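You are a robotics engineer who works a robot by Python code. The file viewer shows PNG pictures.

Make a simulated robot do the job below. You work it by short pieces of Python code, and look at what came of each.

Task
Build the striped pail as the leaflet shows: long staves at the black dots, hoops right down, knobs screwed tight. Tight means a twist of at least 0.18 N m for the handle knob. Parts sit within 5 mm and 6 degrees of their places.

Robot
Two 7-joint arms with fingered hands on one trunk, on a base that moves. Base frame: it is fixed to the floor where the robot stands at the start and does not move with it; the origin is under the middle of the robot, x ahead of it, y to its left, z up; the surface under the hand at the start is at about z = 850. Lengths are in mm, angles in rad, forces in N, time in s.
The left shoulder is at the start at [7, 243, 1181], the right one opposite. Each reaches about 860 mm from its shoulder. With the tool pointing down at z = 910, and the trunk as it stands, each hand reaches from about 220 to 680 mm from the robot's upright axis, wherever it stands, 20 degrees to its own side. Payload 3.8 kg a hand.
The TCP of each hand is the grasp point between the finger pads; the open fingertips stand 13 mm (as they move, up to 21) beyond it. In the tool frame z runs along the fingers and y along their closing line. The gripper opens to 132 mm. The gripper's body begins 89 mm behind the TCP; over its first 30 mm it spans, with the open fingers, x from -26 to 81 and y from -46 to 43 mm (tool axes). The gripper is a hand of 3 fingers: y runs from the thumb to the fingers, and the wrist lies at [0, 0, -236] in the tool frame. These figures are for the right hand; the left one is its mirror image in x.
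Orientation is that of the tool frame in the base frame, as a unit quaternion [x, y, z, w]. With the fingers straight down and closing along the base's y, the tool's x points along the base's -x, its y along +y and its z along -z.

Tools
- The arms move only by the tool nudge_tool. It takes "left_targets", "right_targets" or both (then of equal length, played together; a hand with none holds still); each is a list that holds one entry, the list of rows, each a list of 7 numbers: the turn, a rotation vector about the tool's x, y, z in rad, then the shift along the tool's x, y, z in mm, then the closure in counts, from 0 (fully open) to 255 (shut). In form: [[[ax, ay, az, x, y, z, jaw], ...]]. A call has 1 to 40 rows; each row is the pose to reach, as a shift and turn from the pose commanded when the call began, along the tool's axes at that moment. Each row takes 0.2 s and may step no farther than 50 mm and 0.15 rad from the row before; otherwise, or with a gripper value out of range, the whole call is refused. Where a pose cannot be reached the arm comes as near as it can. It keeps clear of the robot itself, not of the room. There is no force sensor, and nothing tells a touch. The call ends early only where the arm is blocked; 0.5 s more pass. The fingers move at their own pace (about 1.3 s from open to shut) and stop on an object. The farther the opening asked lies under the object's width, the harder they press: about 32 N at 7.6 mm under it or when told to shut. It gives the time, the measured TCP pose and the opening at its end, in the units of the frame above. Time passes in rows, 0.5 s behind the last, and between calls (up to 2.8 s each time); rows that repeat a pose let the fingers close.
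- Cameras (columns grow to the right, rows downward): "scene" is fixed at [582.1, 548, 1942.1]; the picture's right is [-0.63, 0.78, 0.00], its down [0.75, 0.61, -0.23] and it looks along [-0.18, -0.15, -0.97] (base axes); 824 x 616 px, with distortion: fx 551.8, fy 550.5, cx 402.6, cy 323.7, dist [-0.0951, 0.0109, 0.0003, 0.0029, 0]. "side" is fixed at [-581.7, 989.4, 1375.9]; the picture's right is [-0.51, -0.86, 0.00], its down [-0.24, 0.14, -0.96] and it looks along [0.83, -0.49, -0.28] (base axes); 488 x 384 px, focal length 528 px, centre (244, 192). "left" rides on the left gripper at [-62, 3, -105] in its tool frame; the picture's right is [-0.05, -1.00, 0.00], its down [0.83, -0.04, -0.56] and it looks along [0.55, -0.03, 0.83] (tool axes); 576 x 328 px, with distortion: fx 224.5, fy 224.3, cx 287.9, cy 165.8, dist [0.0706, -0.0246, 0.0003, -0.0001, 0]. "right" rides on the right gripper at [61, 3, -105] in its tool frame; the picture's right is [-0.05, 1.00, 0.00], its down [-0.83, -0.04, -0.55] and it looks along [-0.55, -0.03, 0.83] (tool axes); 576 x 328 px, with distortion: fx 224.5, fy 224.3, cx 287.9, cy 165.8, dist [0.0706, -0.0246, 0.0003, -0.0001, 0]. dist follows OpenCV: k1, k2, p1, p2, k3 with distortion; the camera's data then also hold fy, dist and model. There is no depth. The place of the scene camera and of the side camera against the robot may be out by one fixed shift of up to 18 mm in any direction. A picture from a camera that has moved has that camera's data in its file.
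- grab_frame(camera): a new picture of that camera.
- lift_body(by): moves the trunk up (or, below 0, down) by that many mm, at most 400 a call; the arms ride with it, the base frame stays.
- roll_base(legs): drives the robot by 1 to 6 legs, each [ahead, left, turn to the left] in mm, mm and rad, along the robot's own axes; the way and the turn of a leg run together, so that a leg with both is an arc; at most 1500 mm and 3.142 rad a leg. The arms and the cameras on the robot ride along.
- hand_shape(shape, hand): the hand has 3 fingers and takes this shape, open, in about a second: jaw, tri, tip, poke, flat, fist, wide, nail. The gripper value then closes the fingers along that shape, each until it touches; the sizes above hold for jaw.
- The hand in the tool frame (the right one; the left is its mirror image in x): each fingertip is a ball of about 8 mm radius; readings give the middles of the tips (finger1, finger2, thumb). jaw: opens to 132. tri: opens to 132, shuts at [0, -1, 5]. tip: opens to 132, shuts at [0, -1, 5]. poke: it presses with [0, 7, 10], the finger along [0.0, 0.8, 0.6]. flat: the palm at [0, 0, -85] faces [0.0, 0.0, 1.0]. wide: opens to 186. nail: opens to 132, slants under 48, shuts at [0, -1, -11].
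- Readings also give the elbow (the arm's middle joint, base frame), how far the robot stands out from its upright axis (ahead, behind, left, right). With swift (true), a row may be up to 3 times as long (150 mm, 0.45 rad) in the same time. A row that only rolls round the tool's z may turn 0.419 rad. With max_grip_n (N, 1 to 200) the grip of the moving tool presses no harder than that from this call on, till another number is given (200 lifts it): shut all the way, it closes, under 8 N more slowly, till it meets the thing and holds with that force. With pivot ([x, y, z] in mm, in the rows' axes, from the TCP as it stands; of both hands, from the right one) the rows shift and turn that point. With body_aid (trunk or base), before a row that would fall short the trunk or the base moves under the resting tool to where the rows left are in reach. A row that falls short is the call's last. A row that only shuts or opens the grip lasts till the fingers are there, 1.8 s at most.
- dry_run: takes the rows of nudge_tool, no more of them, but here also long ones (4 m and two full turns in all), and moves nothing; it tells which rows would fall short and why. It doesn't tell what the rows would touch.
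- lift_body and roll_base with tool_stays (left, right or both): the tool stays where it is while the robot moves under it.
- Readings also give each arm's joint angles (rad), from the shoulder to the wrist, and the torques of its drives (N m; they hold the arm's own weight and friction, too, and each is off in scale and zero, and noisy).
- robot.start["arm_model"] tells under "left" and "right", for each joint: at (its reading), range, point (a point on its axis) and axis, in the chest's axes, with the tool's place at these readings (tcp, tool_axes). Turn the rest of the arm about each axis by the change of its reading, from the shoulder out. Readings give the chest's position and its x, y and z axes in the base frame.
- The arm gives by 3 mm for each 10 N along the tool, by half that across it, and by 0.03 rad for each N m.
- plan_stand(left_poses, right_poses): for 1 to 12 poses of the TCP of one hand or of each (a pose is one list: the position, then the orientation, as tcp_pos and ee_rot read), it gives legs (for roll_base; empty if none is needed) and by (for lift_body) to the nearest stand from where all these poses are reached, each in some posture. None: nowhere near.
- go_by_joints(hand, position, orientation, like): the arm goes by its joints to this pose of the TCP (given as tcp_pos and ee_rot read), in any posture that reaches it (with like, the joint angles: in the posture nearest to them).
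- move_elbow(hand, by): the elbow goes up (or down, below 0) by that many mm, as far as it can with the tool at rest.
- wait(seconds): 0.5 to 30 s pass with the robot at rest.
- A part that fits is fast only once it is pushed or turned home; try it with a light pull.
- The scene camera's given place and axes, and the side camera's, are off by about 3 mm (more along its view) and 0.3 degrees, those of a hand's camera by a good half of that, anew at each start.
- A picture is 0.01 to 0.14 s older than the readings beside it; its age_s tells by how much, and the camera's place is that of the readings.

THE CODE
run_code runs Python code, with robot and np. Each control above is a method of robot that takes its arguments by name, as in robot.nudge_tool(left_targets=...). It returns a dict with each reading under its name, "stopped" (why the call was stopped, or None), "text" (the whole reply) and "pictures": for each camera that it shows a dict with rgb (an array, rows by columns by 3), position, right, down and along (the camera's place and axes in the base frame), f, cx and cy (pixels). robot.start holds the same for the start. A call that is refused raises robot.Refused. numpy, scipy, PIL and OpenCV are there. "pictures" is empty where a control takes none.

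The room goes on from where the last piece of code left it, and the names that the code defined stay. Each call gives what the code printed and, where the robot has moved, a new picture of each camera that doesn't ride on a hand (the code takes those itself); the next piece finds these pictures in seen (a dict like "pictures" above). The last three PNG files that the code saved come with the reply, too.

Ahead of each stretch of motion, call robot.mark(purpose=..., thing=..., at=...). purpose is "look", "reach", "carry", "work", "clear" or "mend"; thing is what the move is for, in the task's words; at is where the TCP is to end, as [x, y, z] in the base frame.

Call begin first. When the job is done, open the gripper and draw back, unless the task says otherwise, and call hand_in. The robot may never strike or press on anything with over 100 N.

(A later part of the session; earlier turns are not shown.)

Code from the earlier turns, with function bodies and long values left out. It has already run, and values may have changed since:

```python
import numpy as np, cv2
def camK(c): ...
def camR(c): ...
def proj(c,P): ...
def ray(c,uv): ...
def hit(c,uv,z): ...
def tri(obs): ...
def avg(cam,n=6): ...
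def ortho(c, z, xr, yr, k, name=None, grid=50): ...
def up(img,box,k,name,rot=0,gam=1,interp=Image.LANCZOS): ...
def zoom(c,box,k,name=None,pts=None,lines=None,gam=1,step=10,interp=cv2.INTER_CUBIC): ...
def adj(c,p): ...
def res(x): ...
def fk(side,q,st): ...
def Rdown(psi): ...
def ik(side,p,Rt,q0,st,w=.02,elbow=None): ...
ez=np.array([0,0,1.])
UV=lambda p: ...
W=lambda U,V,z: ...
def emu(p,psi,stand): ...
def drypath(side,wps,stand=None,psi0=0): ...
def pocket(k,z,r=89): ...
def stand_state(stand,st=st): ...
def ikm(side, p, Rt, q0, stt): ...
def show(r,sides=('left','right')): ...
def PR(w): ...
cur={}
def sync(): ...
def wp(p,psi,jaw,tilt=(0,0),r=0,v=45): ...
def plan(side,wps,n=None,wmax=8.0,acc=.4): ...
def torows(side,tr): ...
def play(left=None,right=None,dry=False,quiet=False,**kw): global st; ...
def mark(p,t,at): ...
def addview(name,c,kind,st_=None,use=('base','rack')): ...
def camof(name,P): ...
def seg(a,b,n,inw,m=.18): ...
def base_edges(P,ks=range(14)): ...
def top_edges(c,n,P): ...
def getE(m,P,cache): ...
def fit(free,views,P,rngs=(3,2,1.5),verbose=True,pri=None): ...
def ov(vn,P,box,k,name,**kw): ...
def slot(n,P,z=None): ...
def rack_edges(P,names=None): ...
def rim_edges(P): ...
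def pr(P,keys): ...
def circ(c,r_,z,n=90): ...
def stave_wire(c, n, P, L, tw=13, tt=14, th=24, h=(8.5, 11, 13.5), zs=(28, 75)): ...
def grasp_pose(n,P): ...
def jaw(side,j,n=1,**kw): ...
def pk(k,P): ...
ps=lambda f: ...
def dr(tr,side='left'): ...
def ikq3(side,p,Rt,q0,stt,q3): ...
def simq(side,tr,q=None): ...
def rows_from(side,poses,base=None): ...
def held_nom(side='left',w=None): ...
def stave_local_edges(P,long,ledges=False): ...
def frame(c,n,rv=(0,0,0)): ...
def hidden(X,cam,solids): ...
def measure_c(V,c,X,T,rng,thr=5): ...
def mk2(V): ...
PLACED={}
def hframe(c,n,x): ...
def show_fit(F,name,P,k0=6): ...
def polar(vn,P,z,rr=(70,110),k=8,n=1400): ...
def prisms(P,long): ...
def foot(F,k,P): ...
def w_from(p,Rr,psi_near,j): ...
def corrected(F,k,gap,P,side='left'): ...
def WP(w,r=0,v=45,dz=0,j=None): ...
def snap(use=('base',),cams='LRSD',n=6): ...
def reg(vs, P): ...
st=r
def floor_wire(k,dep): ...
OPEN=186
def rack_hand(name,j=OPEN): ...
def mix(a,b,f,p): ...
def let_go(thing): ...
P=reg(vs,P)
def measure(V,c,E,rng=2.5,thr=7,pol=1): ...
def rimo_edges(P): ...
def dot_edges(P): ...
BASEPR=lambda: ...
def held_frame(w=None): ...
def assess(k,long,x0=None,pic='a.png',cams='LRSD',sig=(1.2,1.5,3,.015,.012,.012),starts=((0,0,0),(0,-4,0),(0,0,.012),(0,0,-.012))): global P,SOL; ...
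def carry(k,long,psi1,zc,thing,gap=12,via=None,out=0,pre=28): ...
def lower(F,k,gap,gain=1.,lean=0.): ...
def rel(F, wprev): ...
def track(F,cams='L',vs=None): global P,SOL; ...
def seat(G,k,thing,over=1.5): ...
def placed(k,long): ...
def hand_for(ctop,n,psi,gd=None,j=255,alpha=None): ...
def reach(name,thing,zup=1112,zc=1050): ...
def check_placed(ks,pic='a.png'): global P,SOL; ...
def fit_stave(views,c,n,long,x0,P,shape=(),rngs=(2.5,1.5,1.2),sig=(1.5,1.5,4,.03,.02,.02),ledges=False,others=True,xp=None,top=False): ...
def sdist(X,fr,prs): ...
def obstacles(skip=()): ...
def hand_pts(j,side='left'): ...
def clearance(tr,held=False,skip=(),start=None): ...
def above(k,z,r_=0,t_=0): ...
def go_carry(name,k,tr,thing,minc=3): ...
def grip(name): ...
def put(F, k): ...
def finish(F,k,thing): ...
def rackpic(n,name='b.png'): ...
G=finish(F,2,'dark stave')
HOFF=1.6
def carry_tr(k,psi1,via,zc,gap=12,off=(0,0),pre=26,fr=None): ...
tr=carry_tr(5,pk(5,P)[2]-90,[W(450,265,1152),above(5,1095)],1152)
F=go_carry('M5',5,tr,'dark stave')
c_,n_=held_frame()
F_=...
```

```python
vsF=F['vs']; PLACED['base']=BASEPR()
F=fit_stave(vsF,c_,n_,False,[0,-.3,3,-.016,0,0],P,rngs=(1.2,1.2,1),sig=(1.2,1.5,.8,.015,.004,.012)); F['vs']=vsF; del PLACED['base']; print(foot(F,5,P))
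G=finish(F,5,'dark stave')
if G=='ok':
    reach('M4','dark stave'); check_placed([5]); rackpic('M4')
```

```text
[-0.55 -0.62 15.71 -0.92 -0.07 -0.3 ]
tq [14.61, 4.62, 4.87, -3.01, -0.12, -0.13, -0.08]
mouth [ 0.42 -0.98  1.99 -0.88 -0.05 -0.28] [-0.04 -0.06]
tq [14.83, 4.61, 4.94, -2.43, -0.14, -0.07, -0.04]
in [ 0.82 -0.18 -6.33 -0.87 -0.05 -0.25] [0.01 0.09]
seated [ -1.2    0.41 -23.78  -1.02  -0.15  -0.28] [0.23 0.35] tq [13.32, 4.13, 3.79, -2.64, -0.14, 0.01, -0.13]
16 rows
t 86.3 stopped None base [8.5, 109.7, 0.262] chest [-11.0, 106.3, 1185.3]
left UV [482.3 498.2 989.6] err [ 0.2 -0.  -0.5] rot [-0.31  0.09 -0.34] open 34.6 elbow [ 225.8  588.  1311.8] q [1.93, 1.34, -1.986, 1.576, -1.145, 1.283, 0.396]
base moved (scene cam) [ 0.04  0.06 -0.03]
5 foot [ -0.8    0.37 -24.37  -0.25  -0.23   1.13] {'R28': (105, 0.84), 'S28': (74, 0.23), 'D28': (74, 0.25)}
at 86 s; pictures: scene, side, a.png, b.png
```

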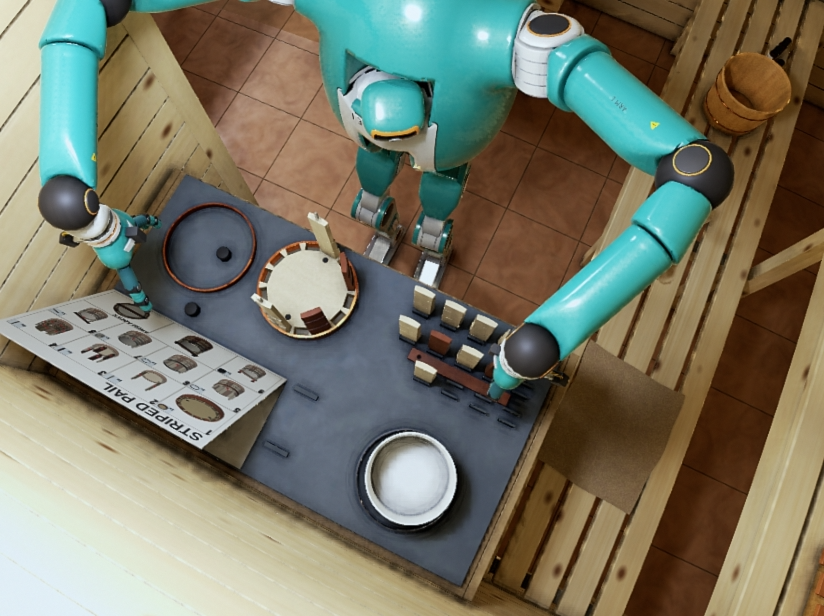

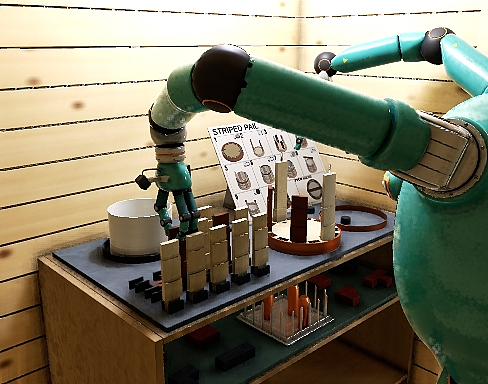

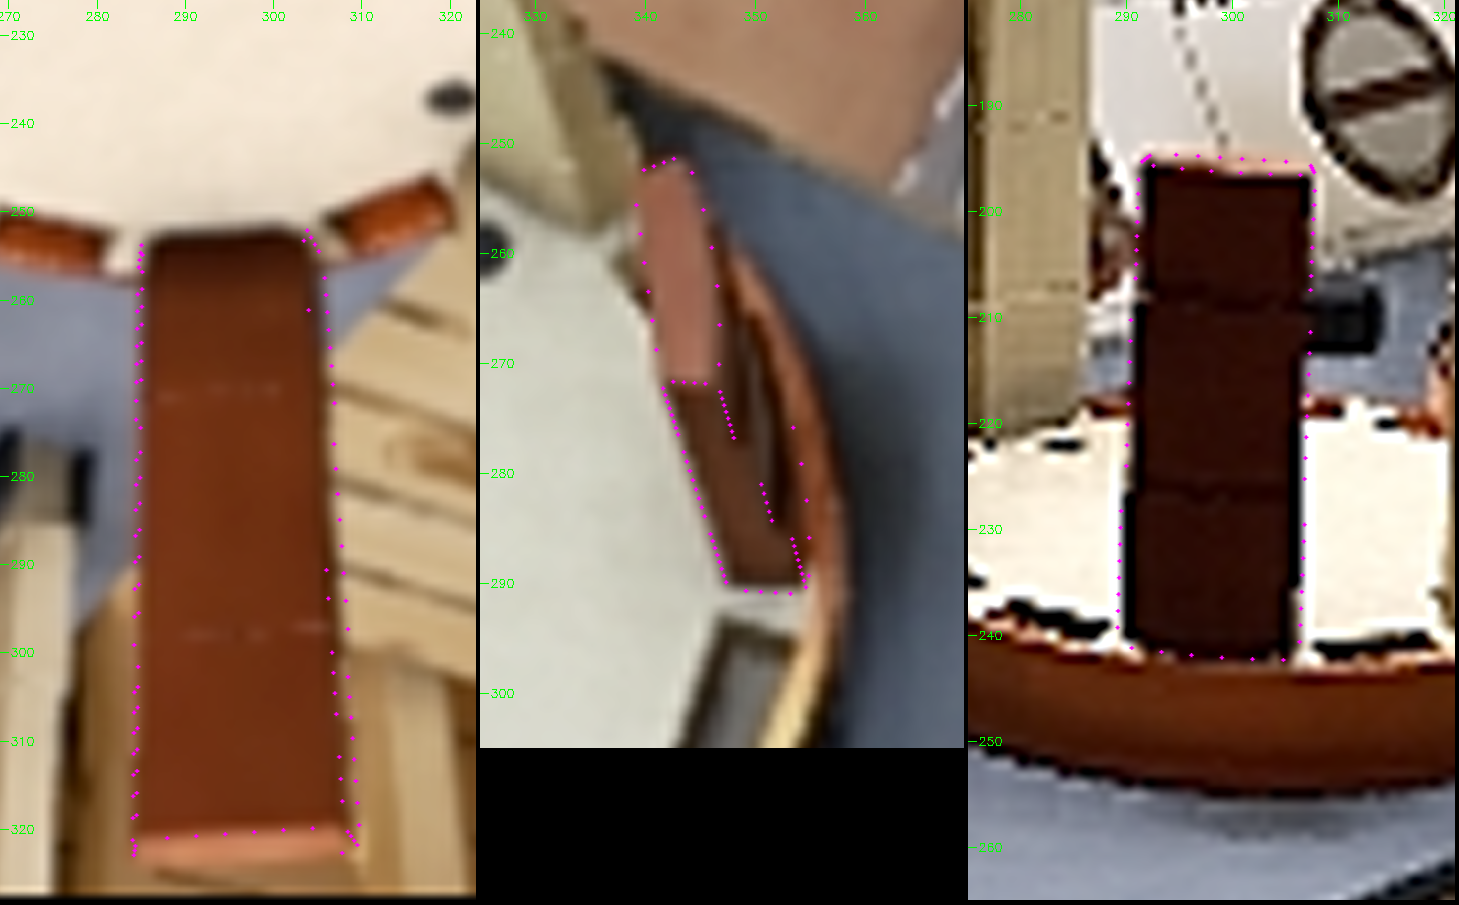

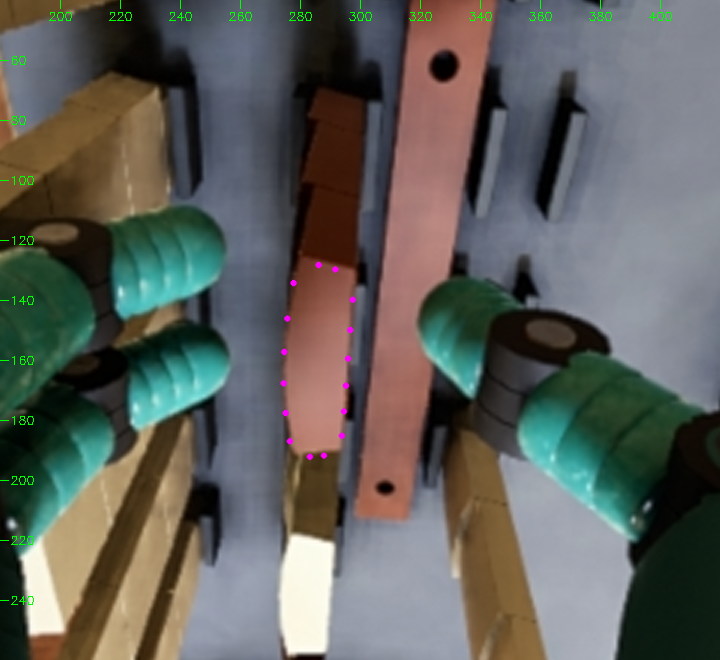

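```python
grip('M4')
for k in(10,11,12,13):
  for ps_ in(pk(k,P)[2]-90,pk(k,P)[2]-450):
    if not -150<ps_<270: continue
    tr=carry_tr(k,ps_,[W(488,170,1156),above(k,1156)],1156); tr=np.r_[tr,[WP(tr[-1],dz=-36)['w']]]
    print(k,round(ps_),len(tr),dr(tr))
tr=carry_tr(9,pk(9,P)[2]-90,[W(484,150,1156),above(9,1110)],1156)
F=go_carry('M4',9,tr,'dark stave')
```

```text
grip 6.3 [[-11.8, 10.2, 4.9], [11.6, 10.1, 5.0], [-0.5, -10.2, 3.4]]
10 175 24 every row is in reach
11 201 24 every row is in reach
12 227 26 every row is in reach
12 -133 40 left hand would fall short: row 33, 34, 35, 36, 37, 38, 39, 40 (row 33: joint 7 at its end (1 is at the shoulder); short by 16.0 mm and 0.087 rad; another posture of the arm reaches the last pose; with body_aid the robot looks for a place from which the rows are in reach)
13 252 29 left hand would fall short: row 22, 23, 24, 25, 26, 27, 28, 29 (row 22: joint 3, 7 at its end (1 is at the shoulder); short by 20.0 mm and 0.087 rad; another posture of the arm reaches the last pose; with body_aid the robot looks for a place from which the rows are in reach)
13 -108 37 every row is in reach
21 {}
21 rows
t 92.5 stopped None base [8.5, 109.7, 0.262] chest [-10.1, 107.0, 1183.6]
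left UV [ 428.5   33.1 1034.2] err [ 0.9  0.9 -0. ] rot [-0.2   0.22 -0.09] open 6.3 elbow [ 311.8  293.4 1382.2] q [2.309, 0.382, -1.92, 1.473, -0.745, 1.093, 1.963]
x [-0.361  0.904  0.69  -0.011 -0.014 -0.007] {'L29': (107, 0.37), 'R29': (47, 0.68), 'S29': (55, 0.54), 'D29': (39, 0.36)} 
foot [-0.35 -1.03 12.71 -0.65 -0.79 -0.42] view corr [np.float64(0.4), np.float64(-0.7), np.float64(-0.4), np.float64(-0.7), np.float64(-0.1), np.float64(-0.9)]
at 93 s; pictures: scene, side, a.png
```

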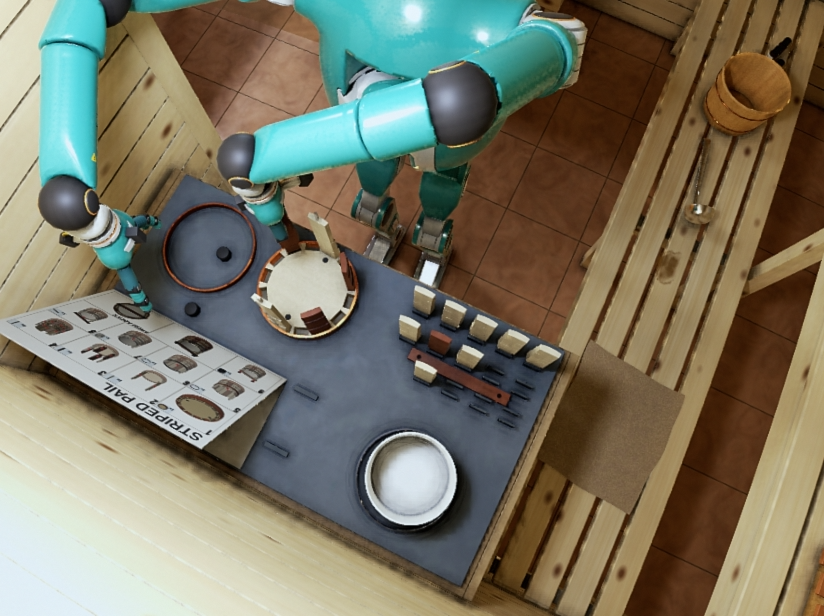

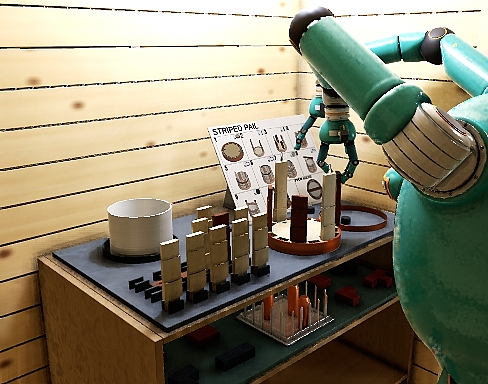

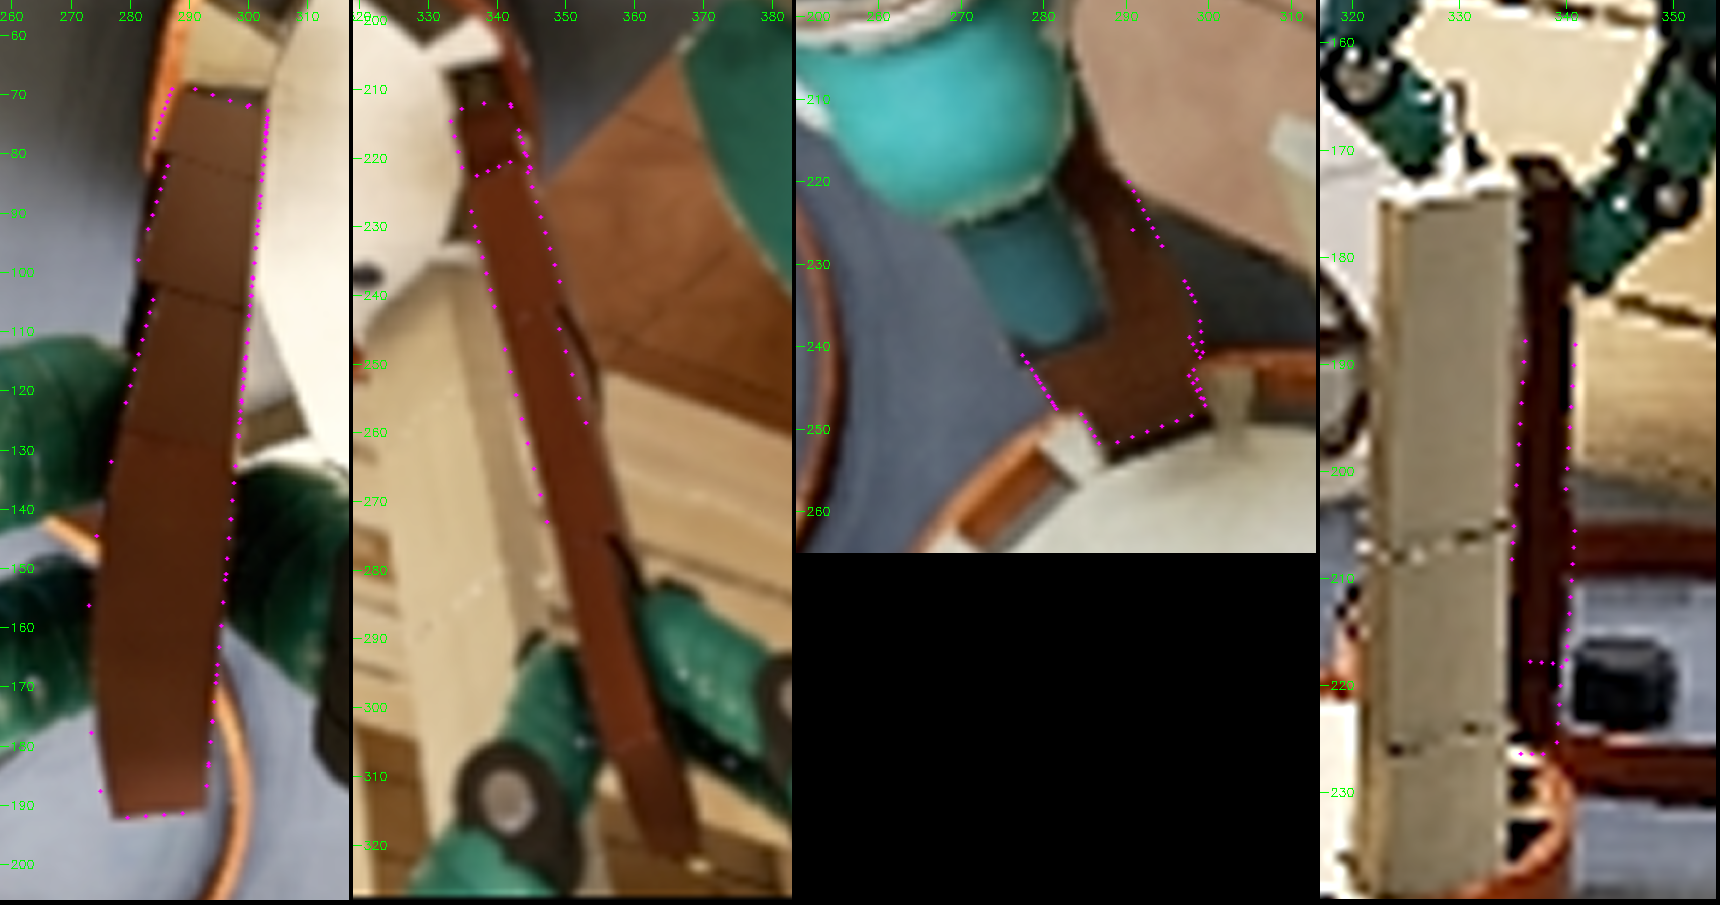

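```python
def endclear(): return clearance(np.array([WP(cur['left'],dz=-20)['w'],WP(cur['left'],dz=-39)['w'],WP(cur['left'],dz=-39,j=OPEN)['w']]))
print(endclear())
G=finish(F,9,'dark stave')
if G=='ok':
    reach('M2','dark stave'); check_placed([7,9]); rackpic('M2')
```

```text
{('hand', 7): (10.9, 1)}
tq [14.74, 7.91, 3.53, -4.03, -0.02, -0.06, -0.1]
mouth [ 0.52 -0.55  2.32 -0.68 -0.8  -0.46] [-0.01  0.14]
tq [14.73, 7.62, 3.5, -3.61, -0.07, -0.21, -0.04]
in [ 0.41  0.48 -5.12 -0.66 -0.79 -0.45] [-0.34 -0.  ]
seated [ -0.13  -0.03 -24.95  -0.72  -0.74  -0.46] [0.24 0.23] tq [13.43, 7.29, 2.71, -3.2, -0.1, -0.27, -0.11]
17 rows
t 101.0 stopped None base [8.5, 109.7, 0.262] chest [-9.0, 107.2, 1182.1]
left UV [482.7 378.8 988.9] err [ 0.8  0.8 -1.2] rot [ 0.09  0.22 -0.03] open 36.4 elbow [ 269.7  542.5 1328.3] q [2.007, 1.155, -1.969, 1.703, -1.127, 1.225, 0.702]
base moved (scene cam) [ 0.01  0.07 -0.06]
7 foot [ -0.11   0.39 -24.15   0.08   0.09  -0.12] {'R33': (63, 0.3), 'S33': (112, 0.21), 'D33': (120, 0.36)}
9 foot [ -0.02   0.53 -24.43  -0.    -0.02  -1.05] {'R33': (69, 0.49), 'S33': (116, 0.36), 'D33': (52, 0.27)}
at 101 s; pictures: scene, side, a.png, b.png
```

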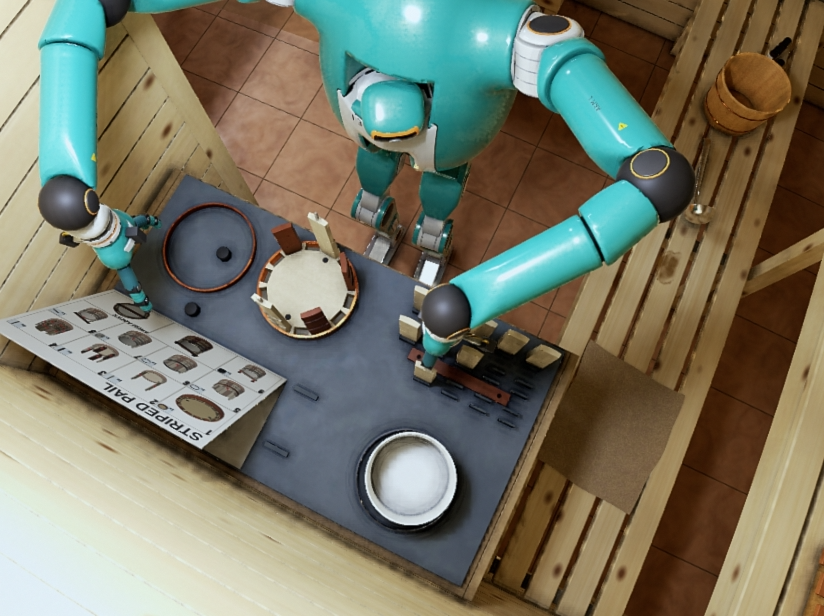

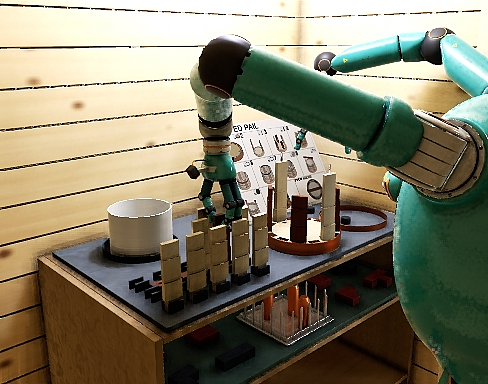

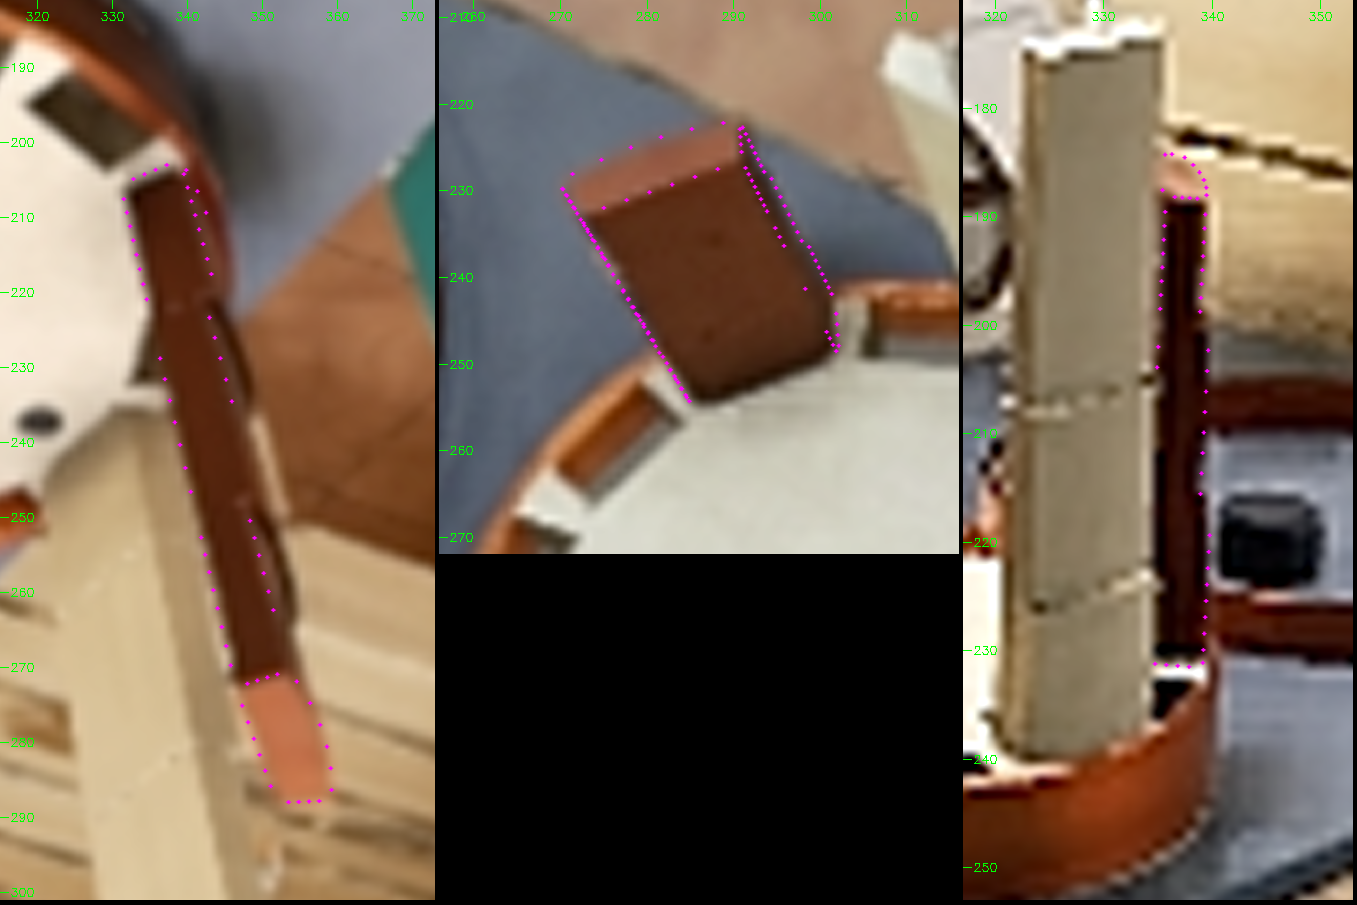

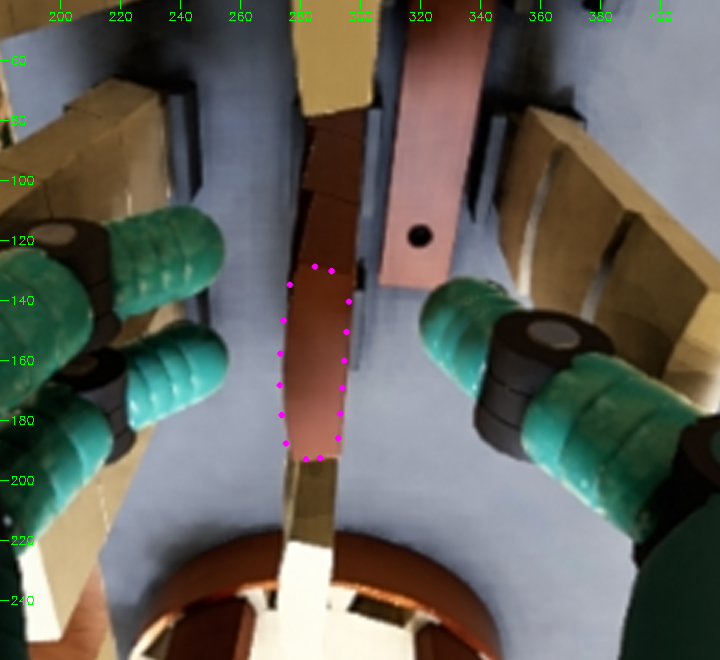

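```python
grip('M2')
tr=carry_tr(12,pk(12,P)[2]-90,[W(490,150,1156),above(12,1110)],1156)
print(dr(np.r_[tr,[WP(tr[-1],dz=-38)['w']]]))
F=go_carry('M2',12,tr,'dark stave')
```

```text
grip 6.6 [[-11.7, 9.0, 5.1], [12.2, 9.3, 5.3], [0.2, -12.6, 3.9]]
every row is in reach
24 {('hand', 'B1'): (13.9, 0)}
24 rows
t 107.9 stopped None base [8.5, 109.7, 0.262] chest [-11.7, 106.9, 1184.4]
left UV [ 535.9   22.5 1034. ] err [-0.1 -1.5 -0.2] rot [-0.04 -0.09  0.11] open 7.4 elbow [ 317.3  236.5 1341.8] q [2.243, 0.173, -2.11, 0.946, -0.564, 1.192, 2.986]
x [ 1.27   0.446  0.832 -0.018  0.006 -0.014] {'L34': (66, 0.59), 'R34': (55, 0.66), 'S34': (44, 0.45), 'D34': (67, 0.37)} 
foot [ 0.4   1.34 12.86 -1.01  0.36 -0.79] view corr [np.float64(0.1), np.float64(0.2), np.float64(-0.2), np.float64(0.1), np.float64(-0.2), np.float64(0.2)]
at 108 s; pictures: scene, side, a.png
```

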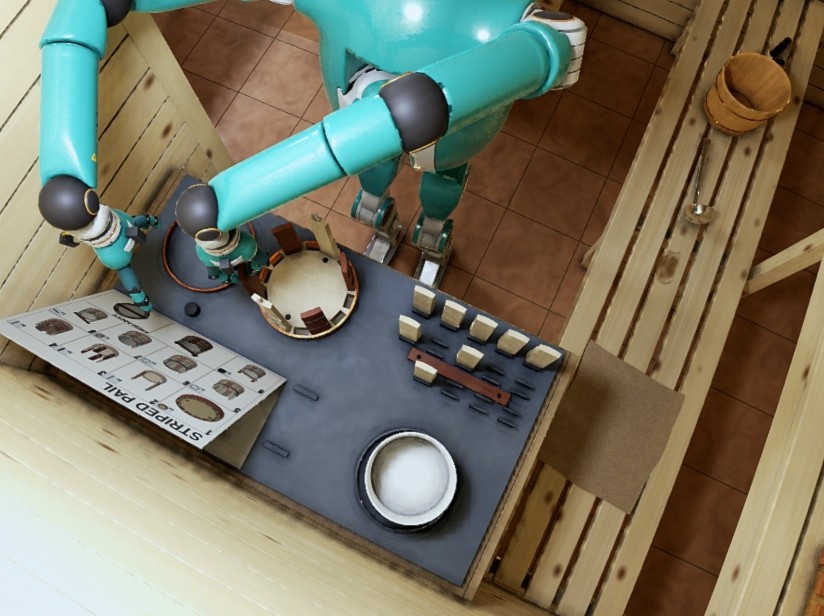

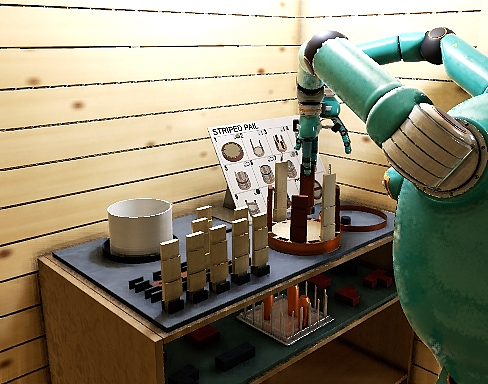

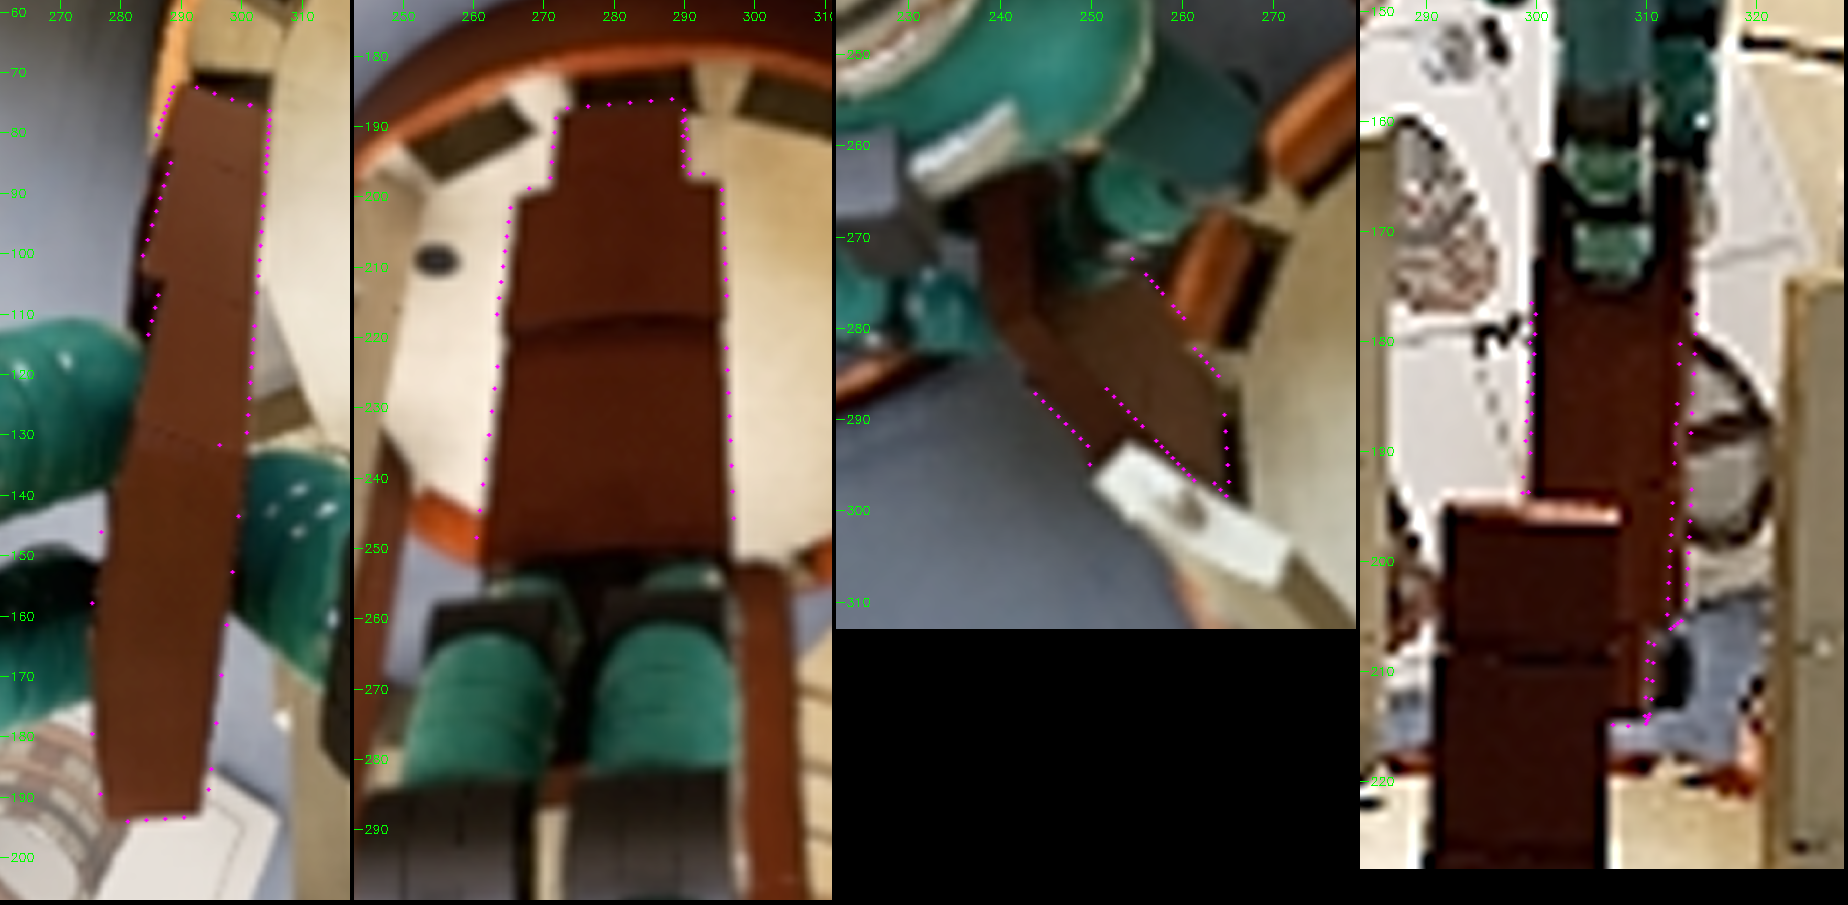

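```python
print(endclear())
G=finish(F,12,'dark stave'); show(st,('left',))
if G=='ok':
    reach('B1','light stave'); check_placed([0,12]); rackpic('B1')
```

```text
{}
tq [16.15, 8.41, 1.71, -4.55, -0.1, -0.23, -0.07]
mouth [-0.7   1.32  3.94 -0.92  0.25 -0.77] [ 0.03 -0.1 ]
tq [15.83, 8.13, 2.21, -4.99, -0.02, -0.11, -0.14]
in [-0.39  0.89 -5.89 -0.99  0.35 -0.76] [-0.28 -0.16]
seated [  0.01  -0.26 -24.66  -1.01   0.36  -0.75] [-0.08  0.07] tq [14.41, 8.43, 1.39, -4.06, -0.07, -0.3, -0.15]
t 112.6 stopped None base [8.5, 109.7, 0.262] chest [-10.6, 107.2, 1184.6]
left UV [535.6  23.2 994.4] err [ 1.   1.3 -0.4] rot [-0.03 -0.09 -0.04] open 36.4 elbow [ 323.   234.1 1325.5] q [2.218, 0.147, -2.159, 0.986, -0.55, 1.101, 2.991]
24 rows
t 117.7 stopped None base [8.5, 109.7, 0.262] chest [-9.0, 106.9, 1182.7]
left UV [542.2 379.2 989.8] err [ 0.2  1.1 -0.3] rot [-0.07  0.2   0.05] open 36.5 elbow [ 301.   516.1 1311.7] q [1.944, 1.014, -1.93, 1.408, -1.072, 1.286, 0.562]
base moved (scene cam) [ 0.01  0.05 -0.07]
0 foot [ -0.35  -0.48 -24.06   0.12   0.12  -0.28] {'R38': (99, 0.43), 'S38': (112, 0.37), 'D38': (114, 0.25)}
12 foot [ -0.29  -0.32 -23.95  -0.    -0.03   0.88] {'R38': (73, 0.7), 'S38': (76, 0.2), 'D38': (91, 0.5)}
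at 118 s; pictures: scene, side, a.png, b.png
```

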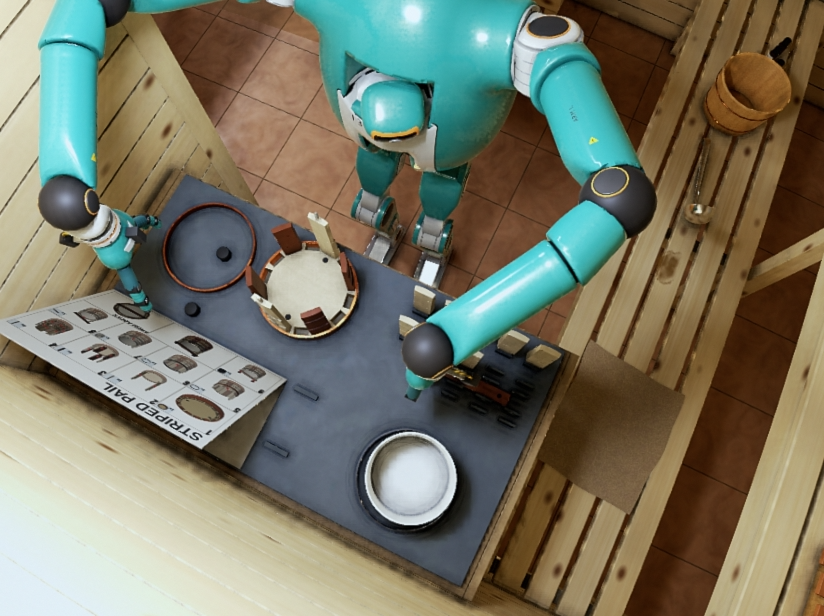

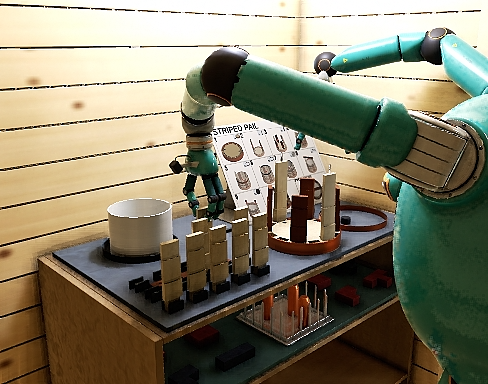

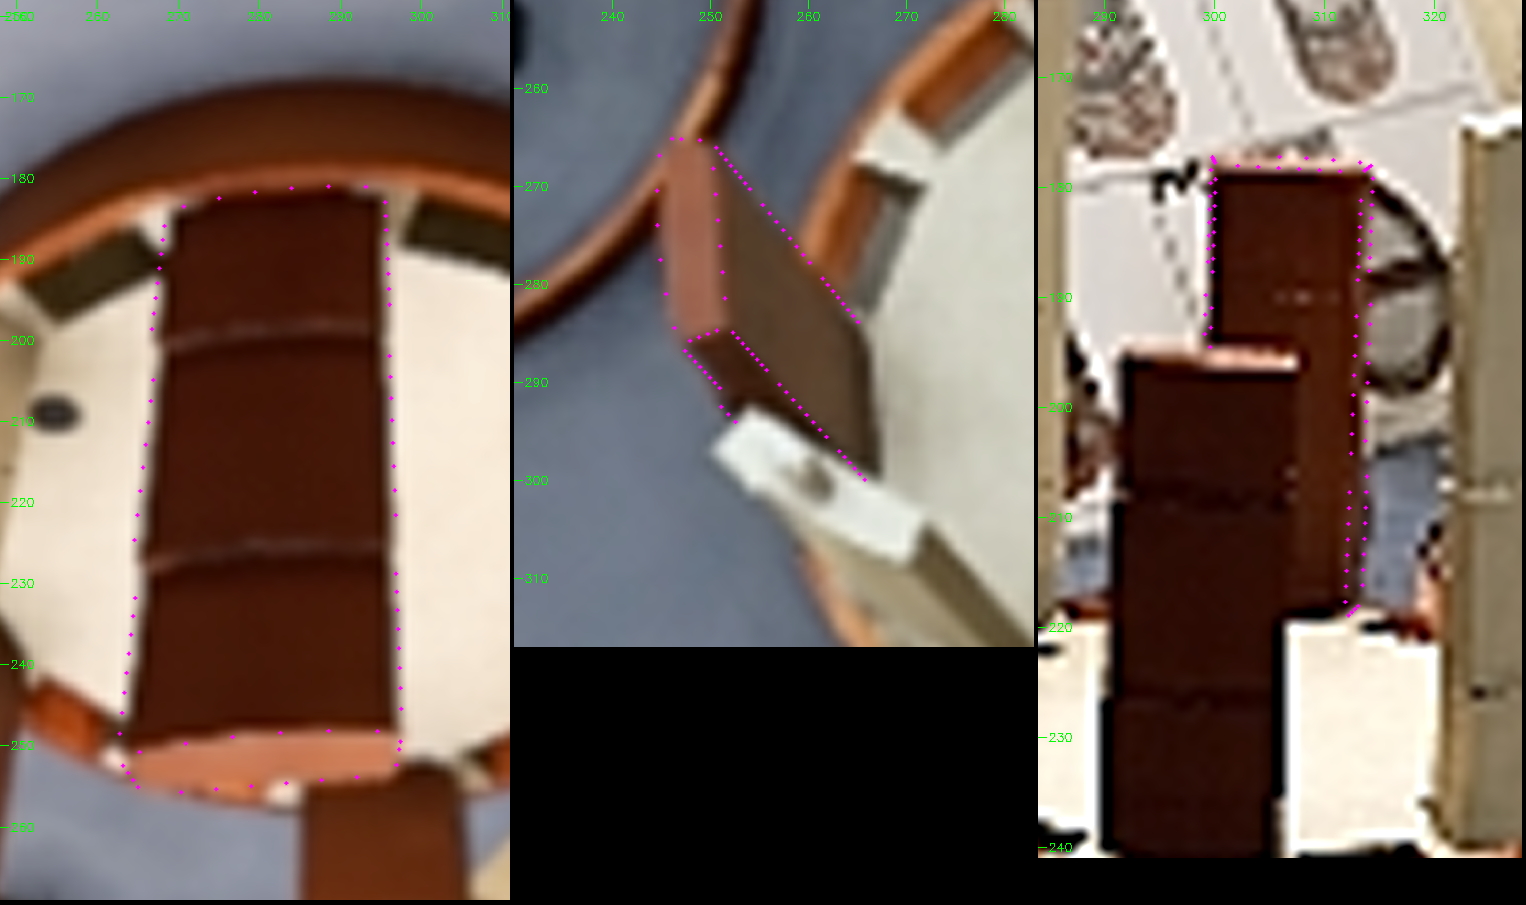

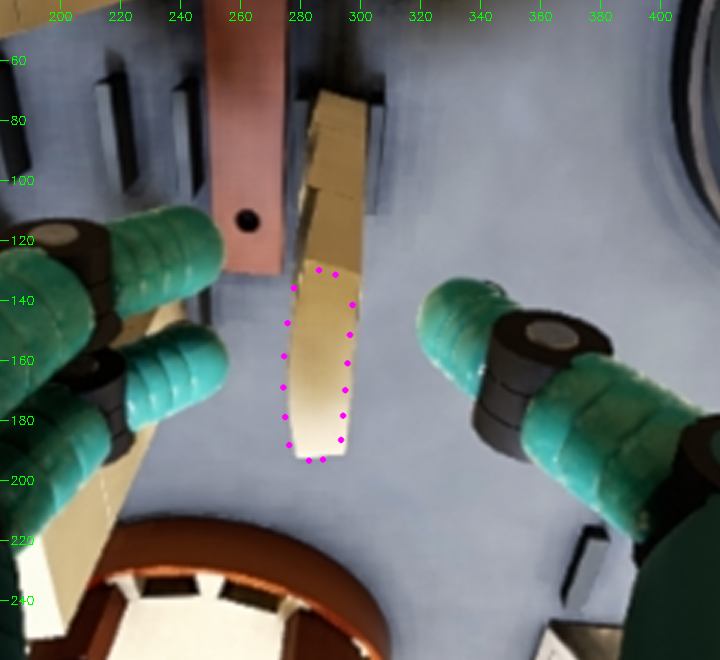

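```python
def side_tr(k,psi1,pts,frs,ro=15,gap=30):
    a=cur['left'].copy(); c0,n0,_=pk(k,P); b=hand_for(c0+ez*(P['L']+gap)+n0*(HOFF+ro),n0,psi1)
    wps=[WP(mix(a,b,0,a[:3]+ez*24),v=17),WP(mix(a,b,0,a[:3]+ez*40),v=30,r=6)]
    for p,f in zip(pts,frs): wps.append(WP(mix(a,b,f,p),r=20))
    wps.append(WP(b,v=24)); return plan('left',wps)
grip('B1')
a=cur['left'][:3]
tr=side_tr(1,pk(1,P)[2]-90,[np.r_[a[:2],1056],W(590,230,1060),above(1,1060,48,4)],[.04,.7,1])
F=go_carry('B1',1,tr,'light stave')
```

```text
grip 5.1 [[-12.2, 10.4, 5.6], [12.9, 10.8, 4.9], [-0.5, -11.2, 4.6]]
26 {('held', 2): (4.6, 25), ('hand', 0): (6.7, 25), ('held', 0): (4.6, 25)}
26 rows
t 125.1 stopped None base [8.5, 109.7, 0.262] chest [-11.2, 106.5, 1184.1]
left UV [ 583.3  133.2 1052.8] err [ 0.5 -0.4  0.6] rot [-0.02 -0.18 -0.06] open 5.8 elbow [ 355.   336.5 1290.8] q [1.963, 0.445, -1.574, 0.99, -1.229, 1.496, -1.902]
x [ 1.827 -0.509  1.356 -0.016  0.017 -0.027] {'L39': (67, 0.52), 'R39': (63, 0.53), 'S39': (42, 0.34), 'D39': (55, 0.24)} 
foot [16.24  1.95 31.39 -0.89  1.   -1.55] view corr [np.float64(0.8), np.float64(0.1), np.float64(-0.1), np.float64(0.2), np.float64(-1.1), np.float64(-0.3)]
at 125 s; pictures: scene, side, a.png
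```

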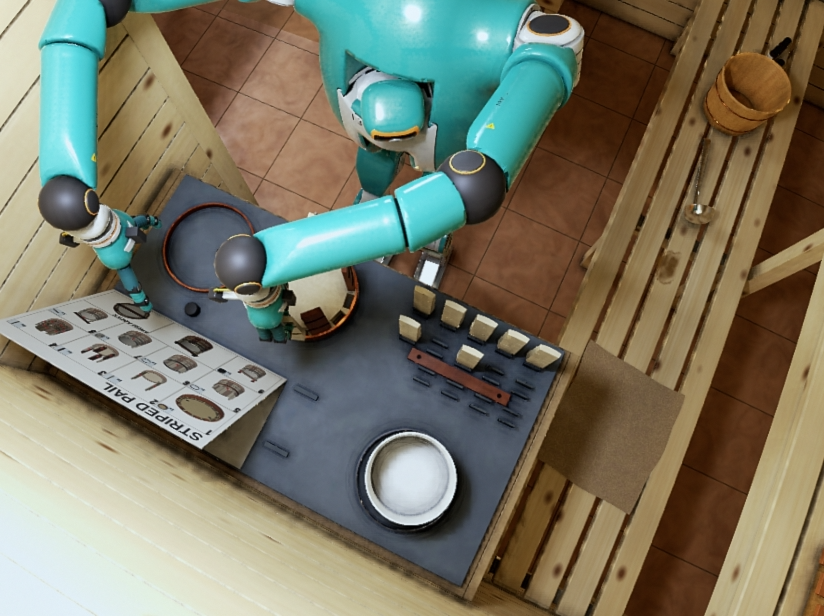

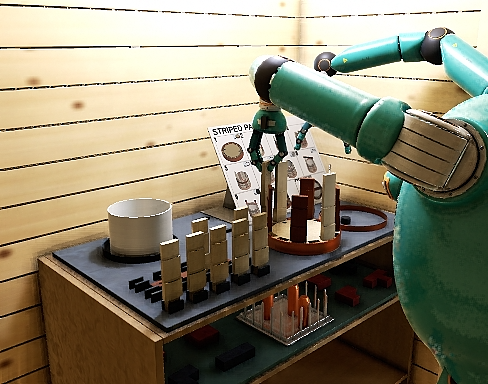

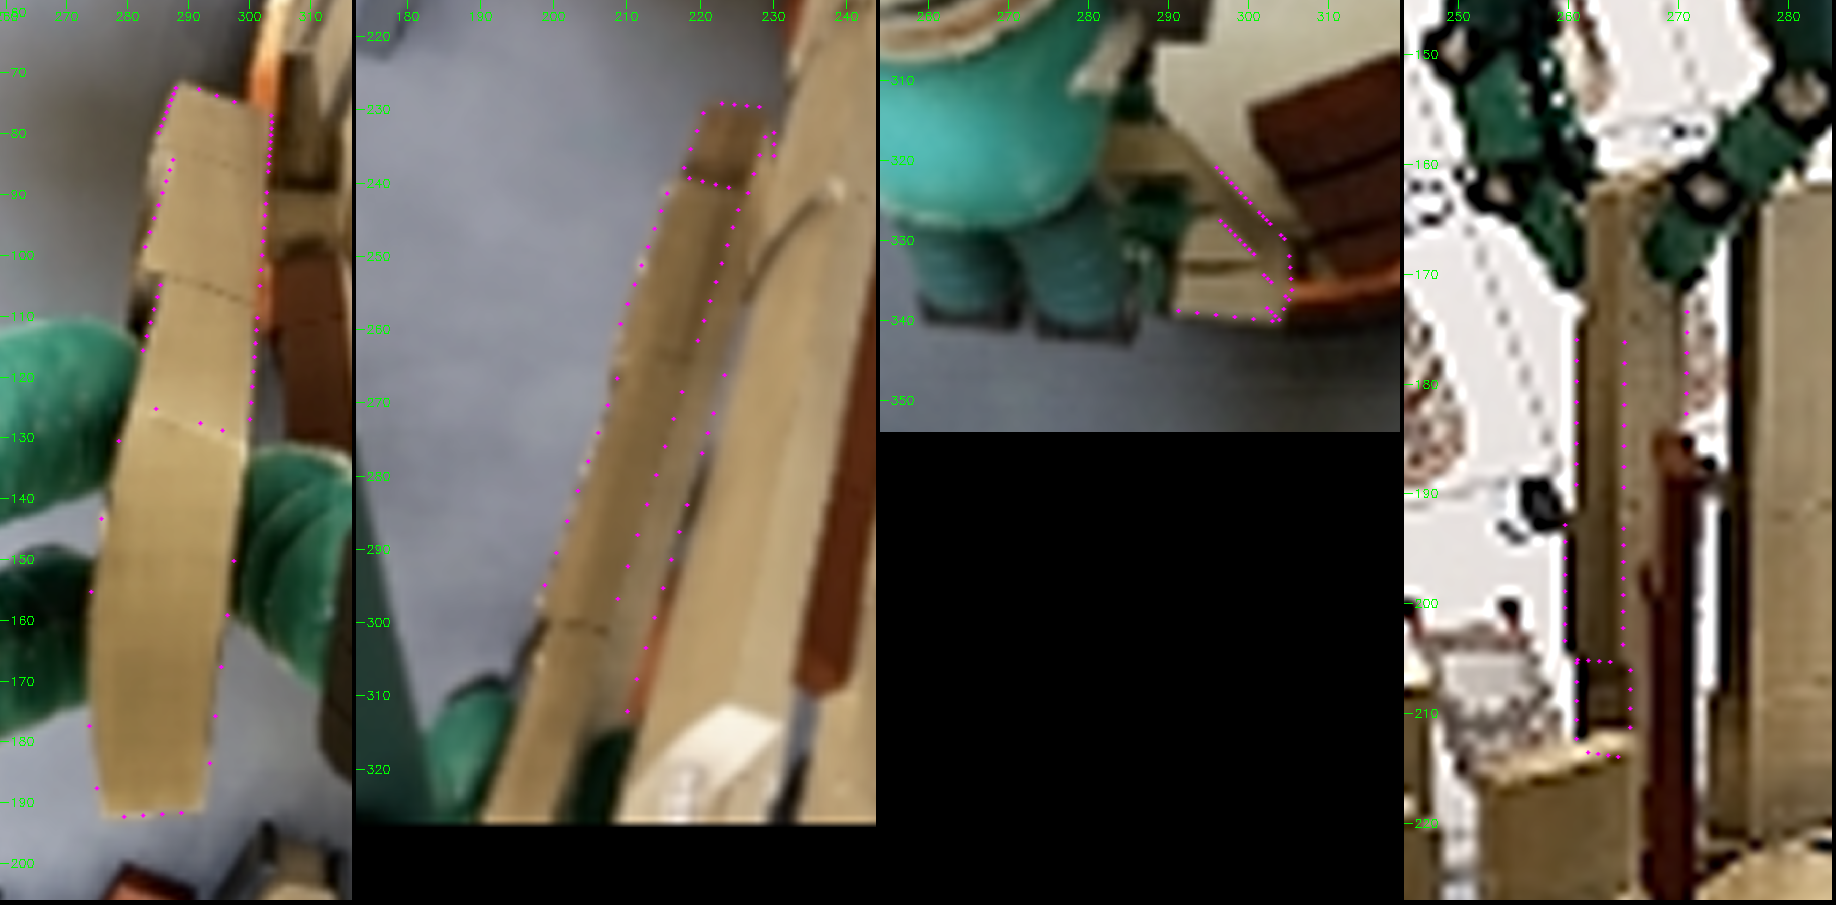

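```python
def score(F): return [round(float(np.exp(-.5*d*d).sum()),1) for d in [((proj(camof(vn,P),F['X'][ok])-q)*nv).sum(1)/.4 for vn,ok,q,nv in F['Ms']]]
def refine(F,k,verbose=True):
    c_,n_=held_frame(); PLACED['base']=BASEPR(); out=[]
    for dw,dz,lw,yw in((0,1,0,0),(1,1,0,0),(1,2.5,.005,0),(0,2.5,.008,0),(-1,1,0,0),(0,1,0,-.02),(0,-1,0,0)):
        x=np.array([F['x'][0],dw,dz,F['x'][3],lw,yw])
        G=fit_stave(F['vs'],c_,n_,False,x,P,rngs=(1.8,1.2,1),sig=(1.2,1.2,2,.012,.008,.012),xp=[.8,0,1.2,-.016,0,0]); G['vs']=F['vs']; s=score(G); out.append((sum(s),G))
        if verbose: print(G['x'],s,round(sum(s),1),foot(G,k,P))
    del PLACED['base']; out.append((sum(score(F)),F)); return max(out,key=lambda a:a[0])[1]
print(score(F))
F=refine(F,1); print(foot(F,1,P)); show_fit(F,'a.png',P)
```

```text
[53.0, 45.5, 33.5, 42.3]
[ 1.983  0.24   1.25  -0.017  0.01  -0.031] [52.6, 45.4, 32.4, 45.9] 176.3 [16.28  1.66 31.28 -0.94  0.58 -1.79]
[ 1.979  0.212  1.276 -0.016  0.01  -0.031] [52.9, 45.5, 32.4, 45.8] 176.6 [16.28  1.67 31.3  -0.94  0.6  -1.76]
[ 1.98   0.195  1.302 -0.017  0.01  -0.031] [52.9, 45.3, 32.4, 45.9] 176.5 [16.28  1.64 31.33 -0.94  0.59 -1.75]
[ 1.981  0.191  1.311 -0.017  0.01  -0.031] [53.1, 45.2, 32.3, 45.8] 176.4 [16.28  1.63 31.34 -0.94  0.59 -1.76]
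[ 1.87  -0.457  1.197 -0.016  0.017 -0.028] [52.3, 43.5, 32.6, 42.5] 170.9 [16.21  1.9  31.24 -0.92  0.96 -1.62]
[ 1.984  0.248  1.232 -0.017  0.01  -0.031] [52.7, 45.3, 32.4, 45.6] 176.0 [16.28  1.68 31.26 -0.94  0.58 -1.79]
[ 1.859 -0.216  0.589 -0.016  0.015 -0.029] [54.5, 39.6, 32.7, 42.9] 169.7 [16.26  1.9  30.62 -0.9   0.86 -1.66]
[16.28  1.67 31.3  -0.94  0.6  -1.76]
at 125 s; pictures: a.png
```

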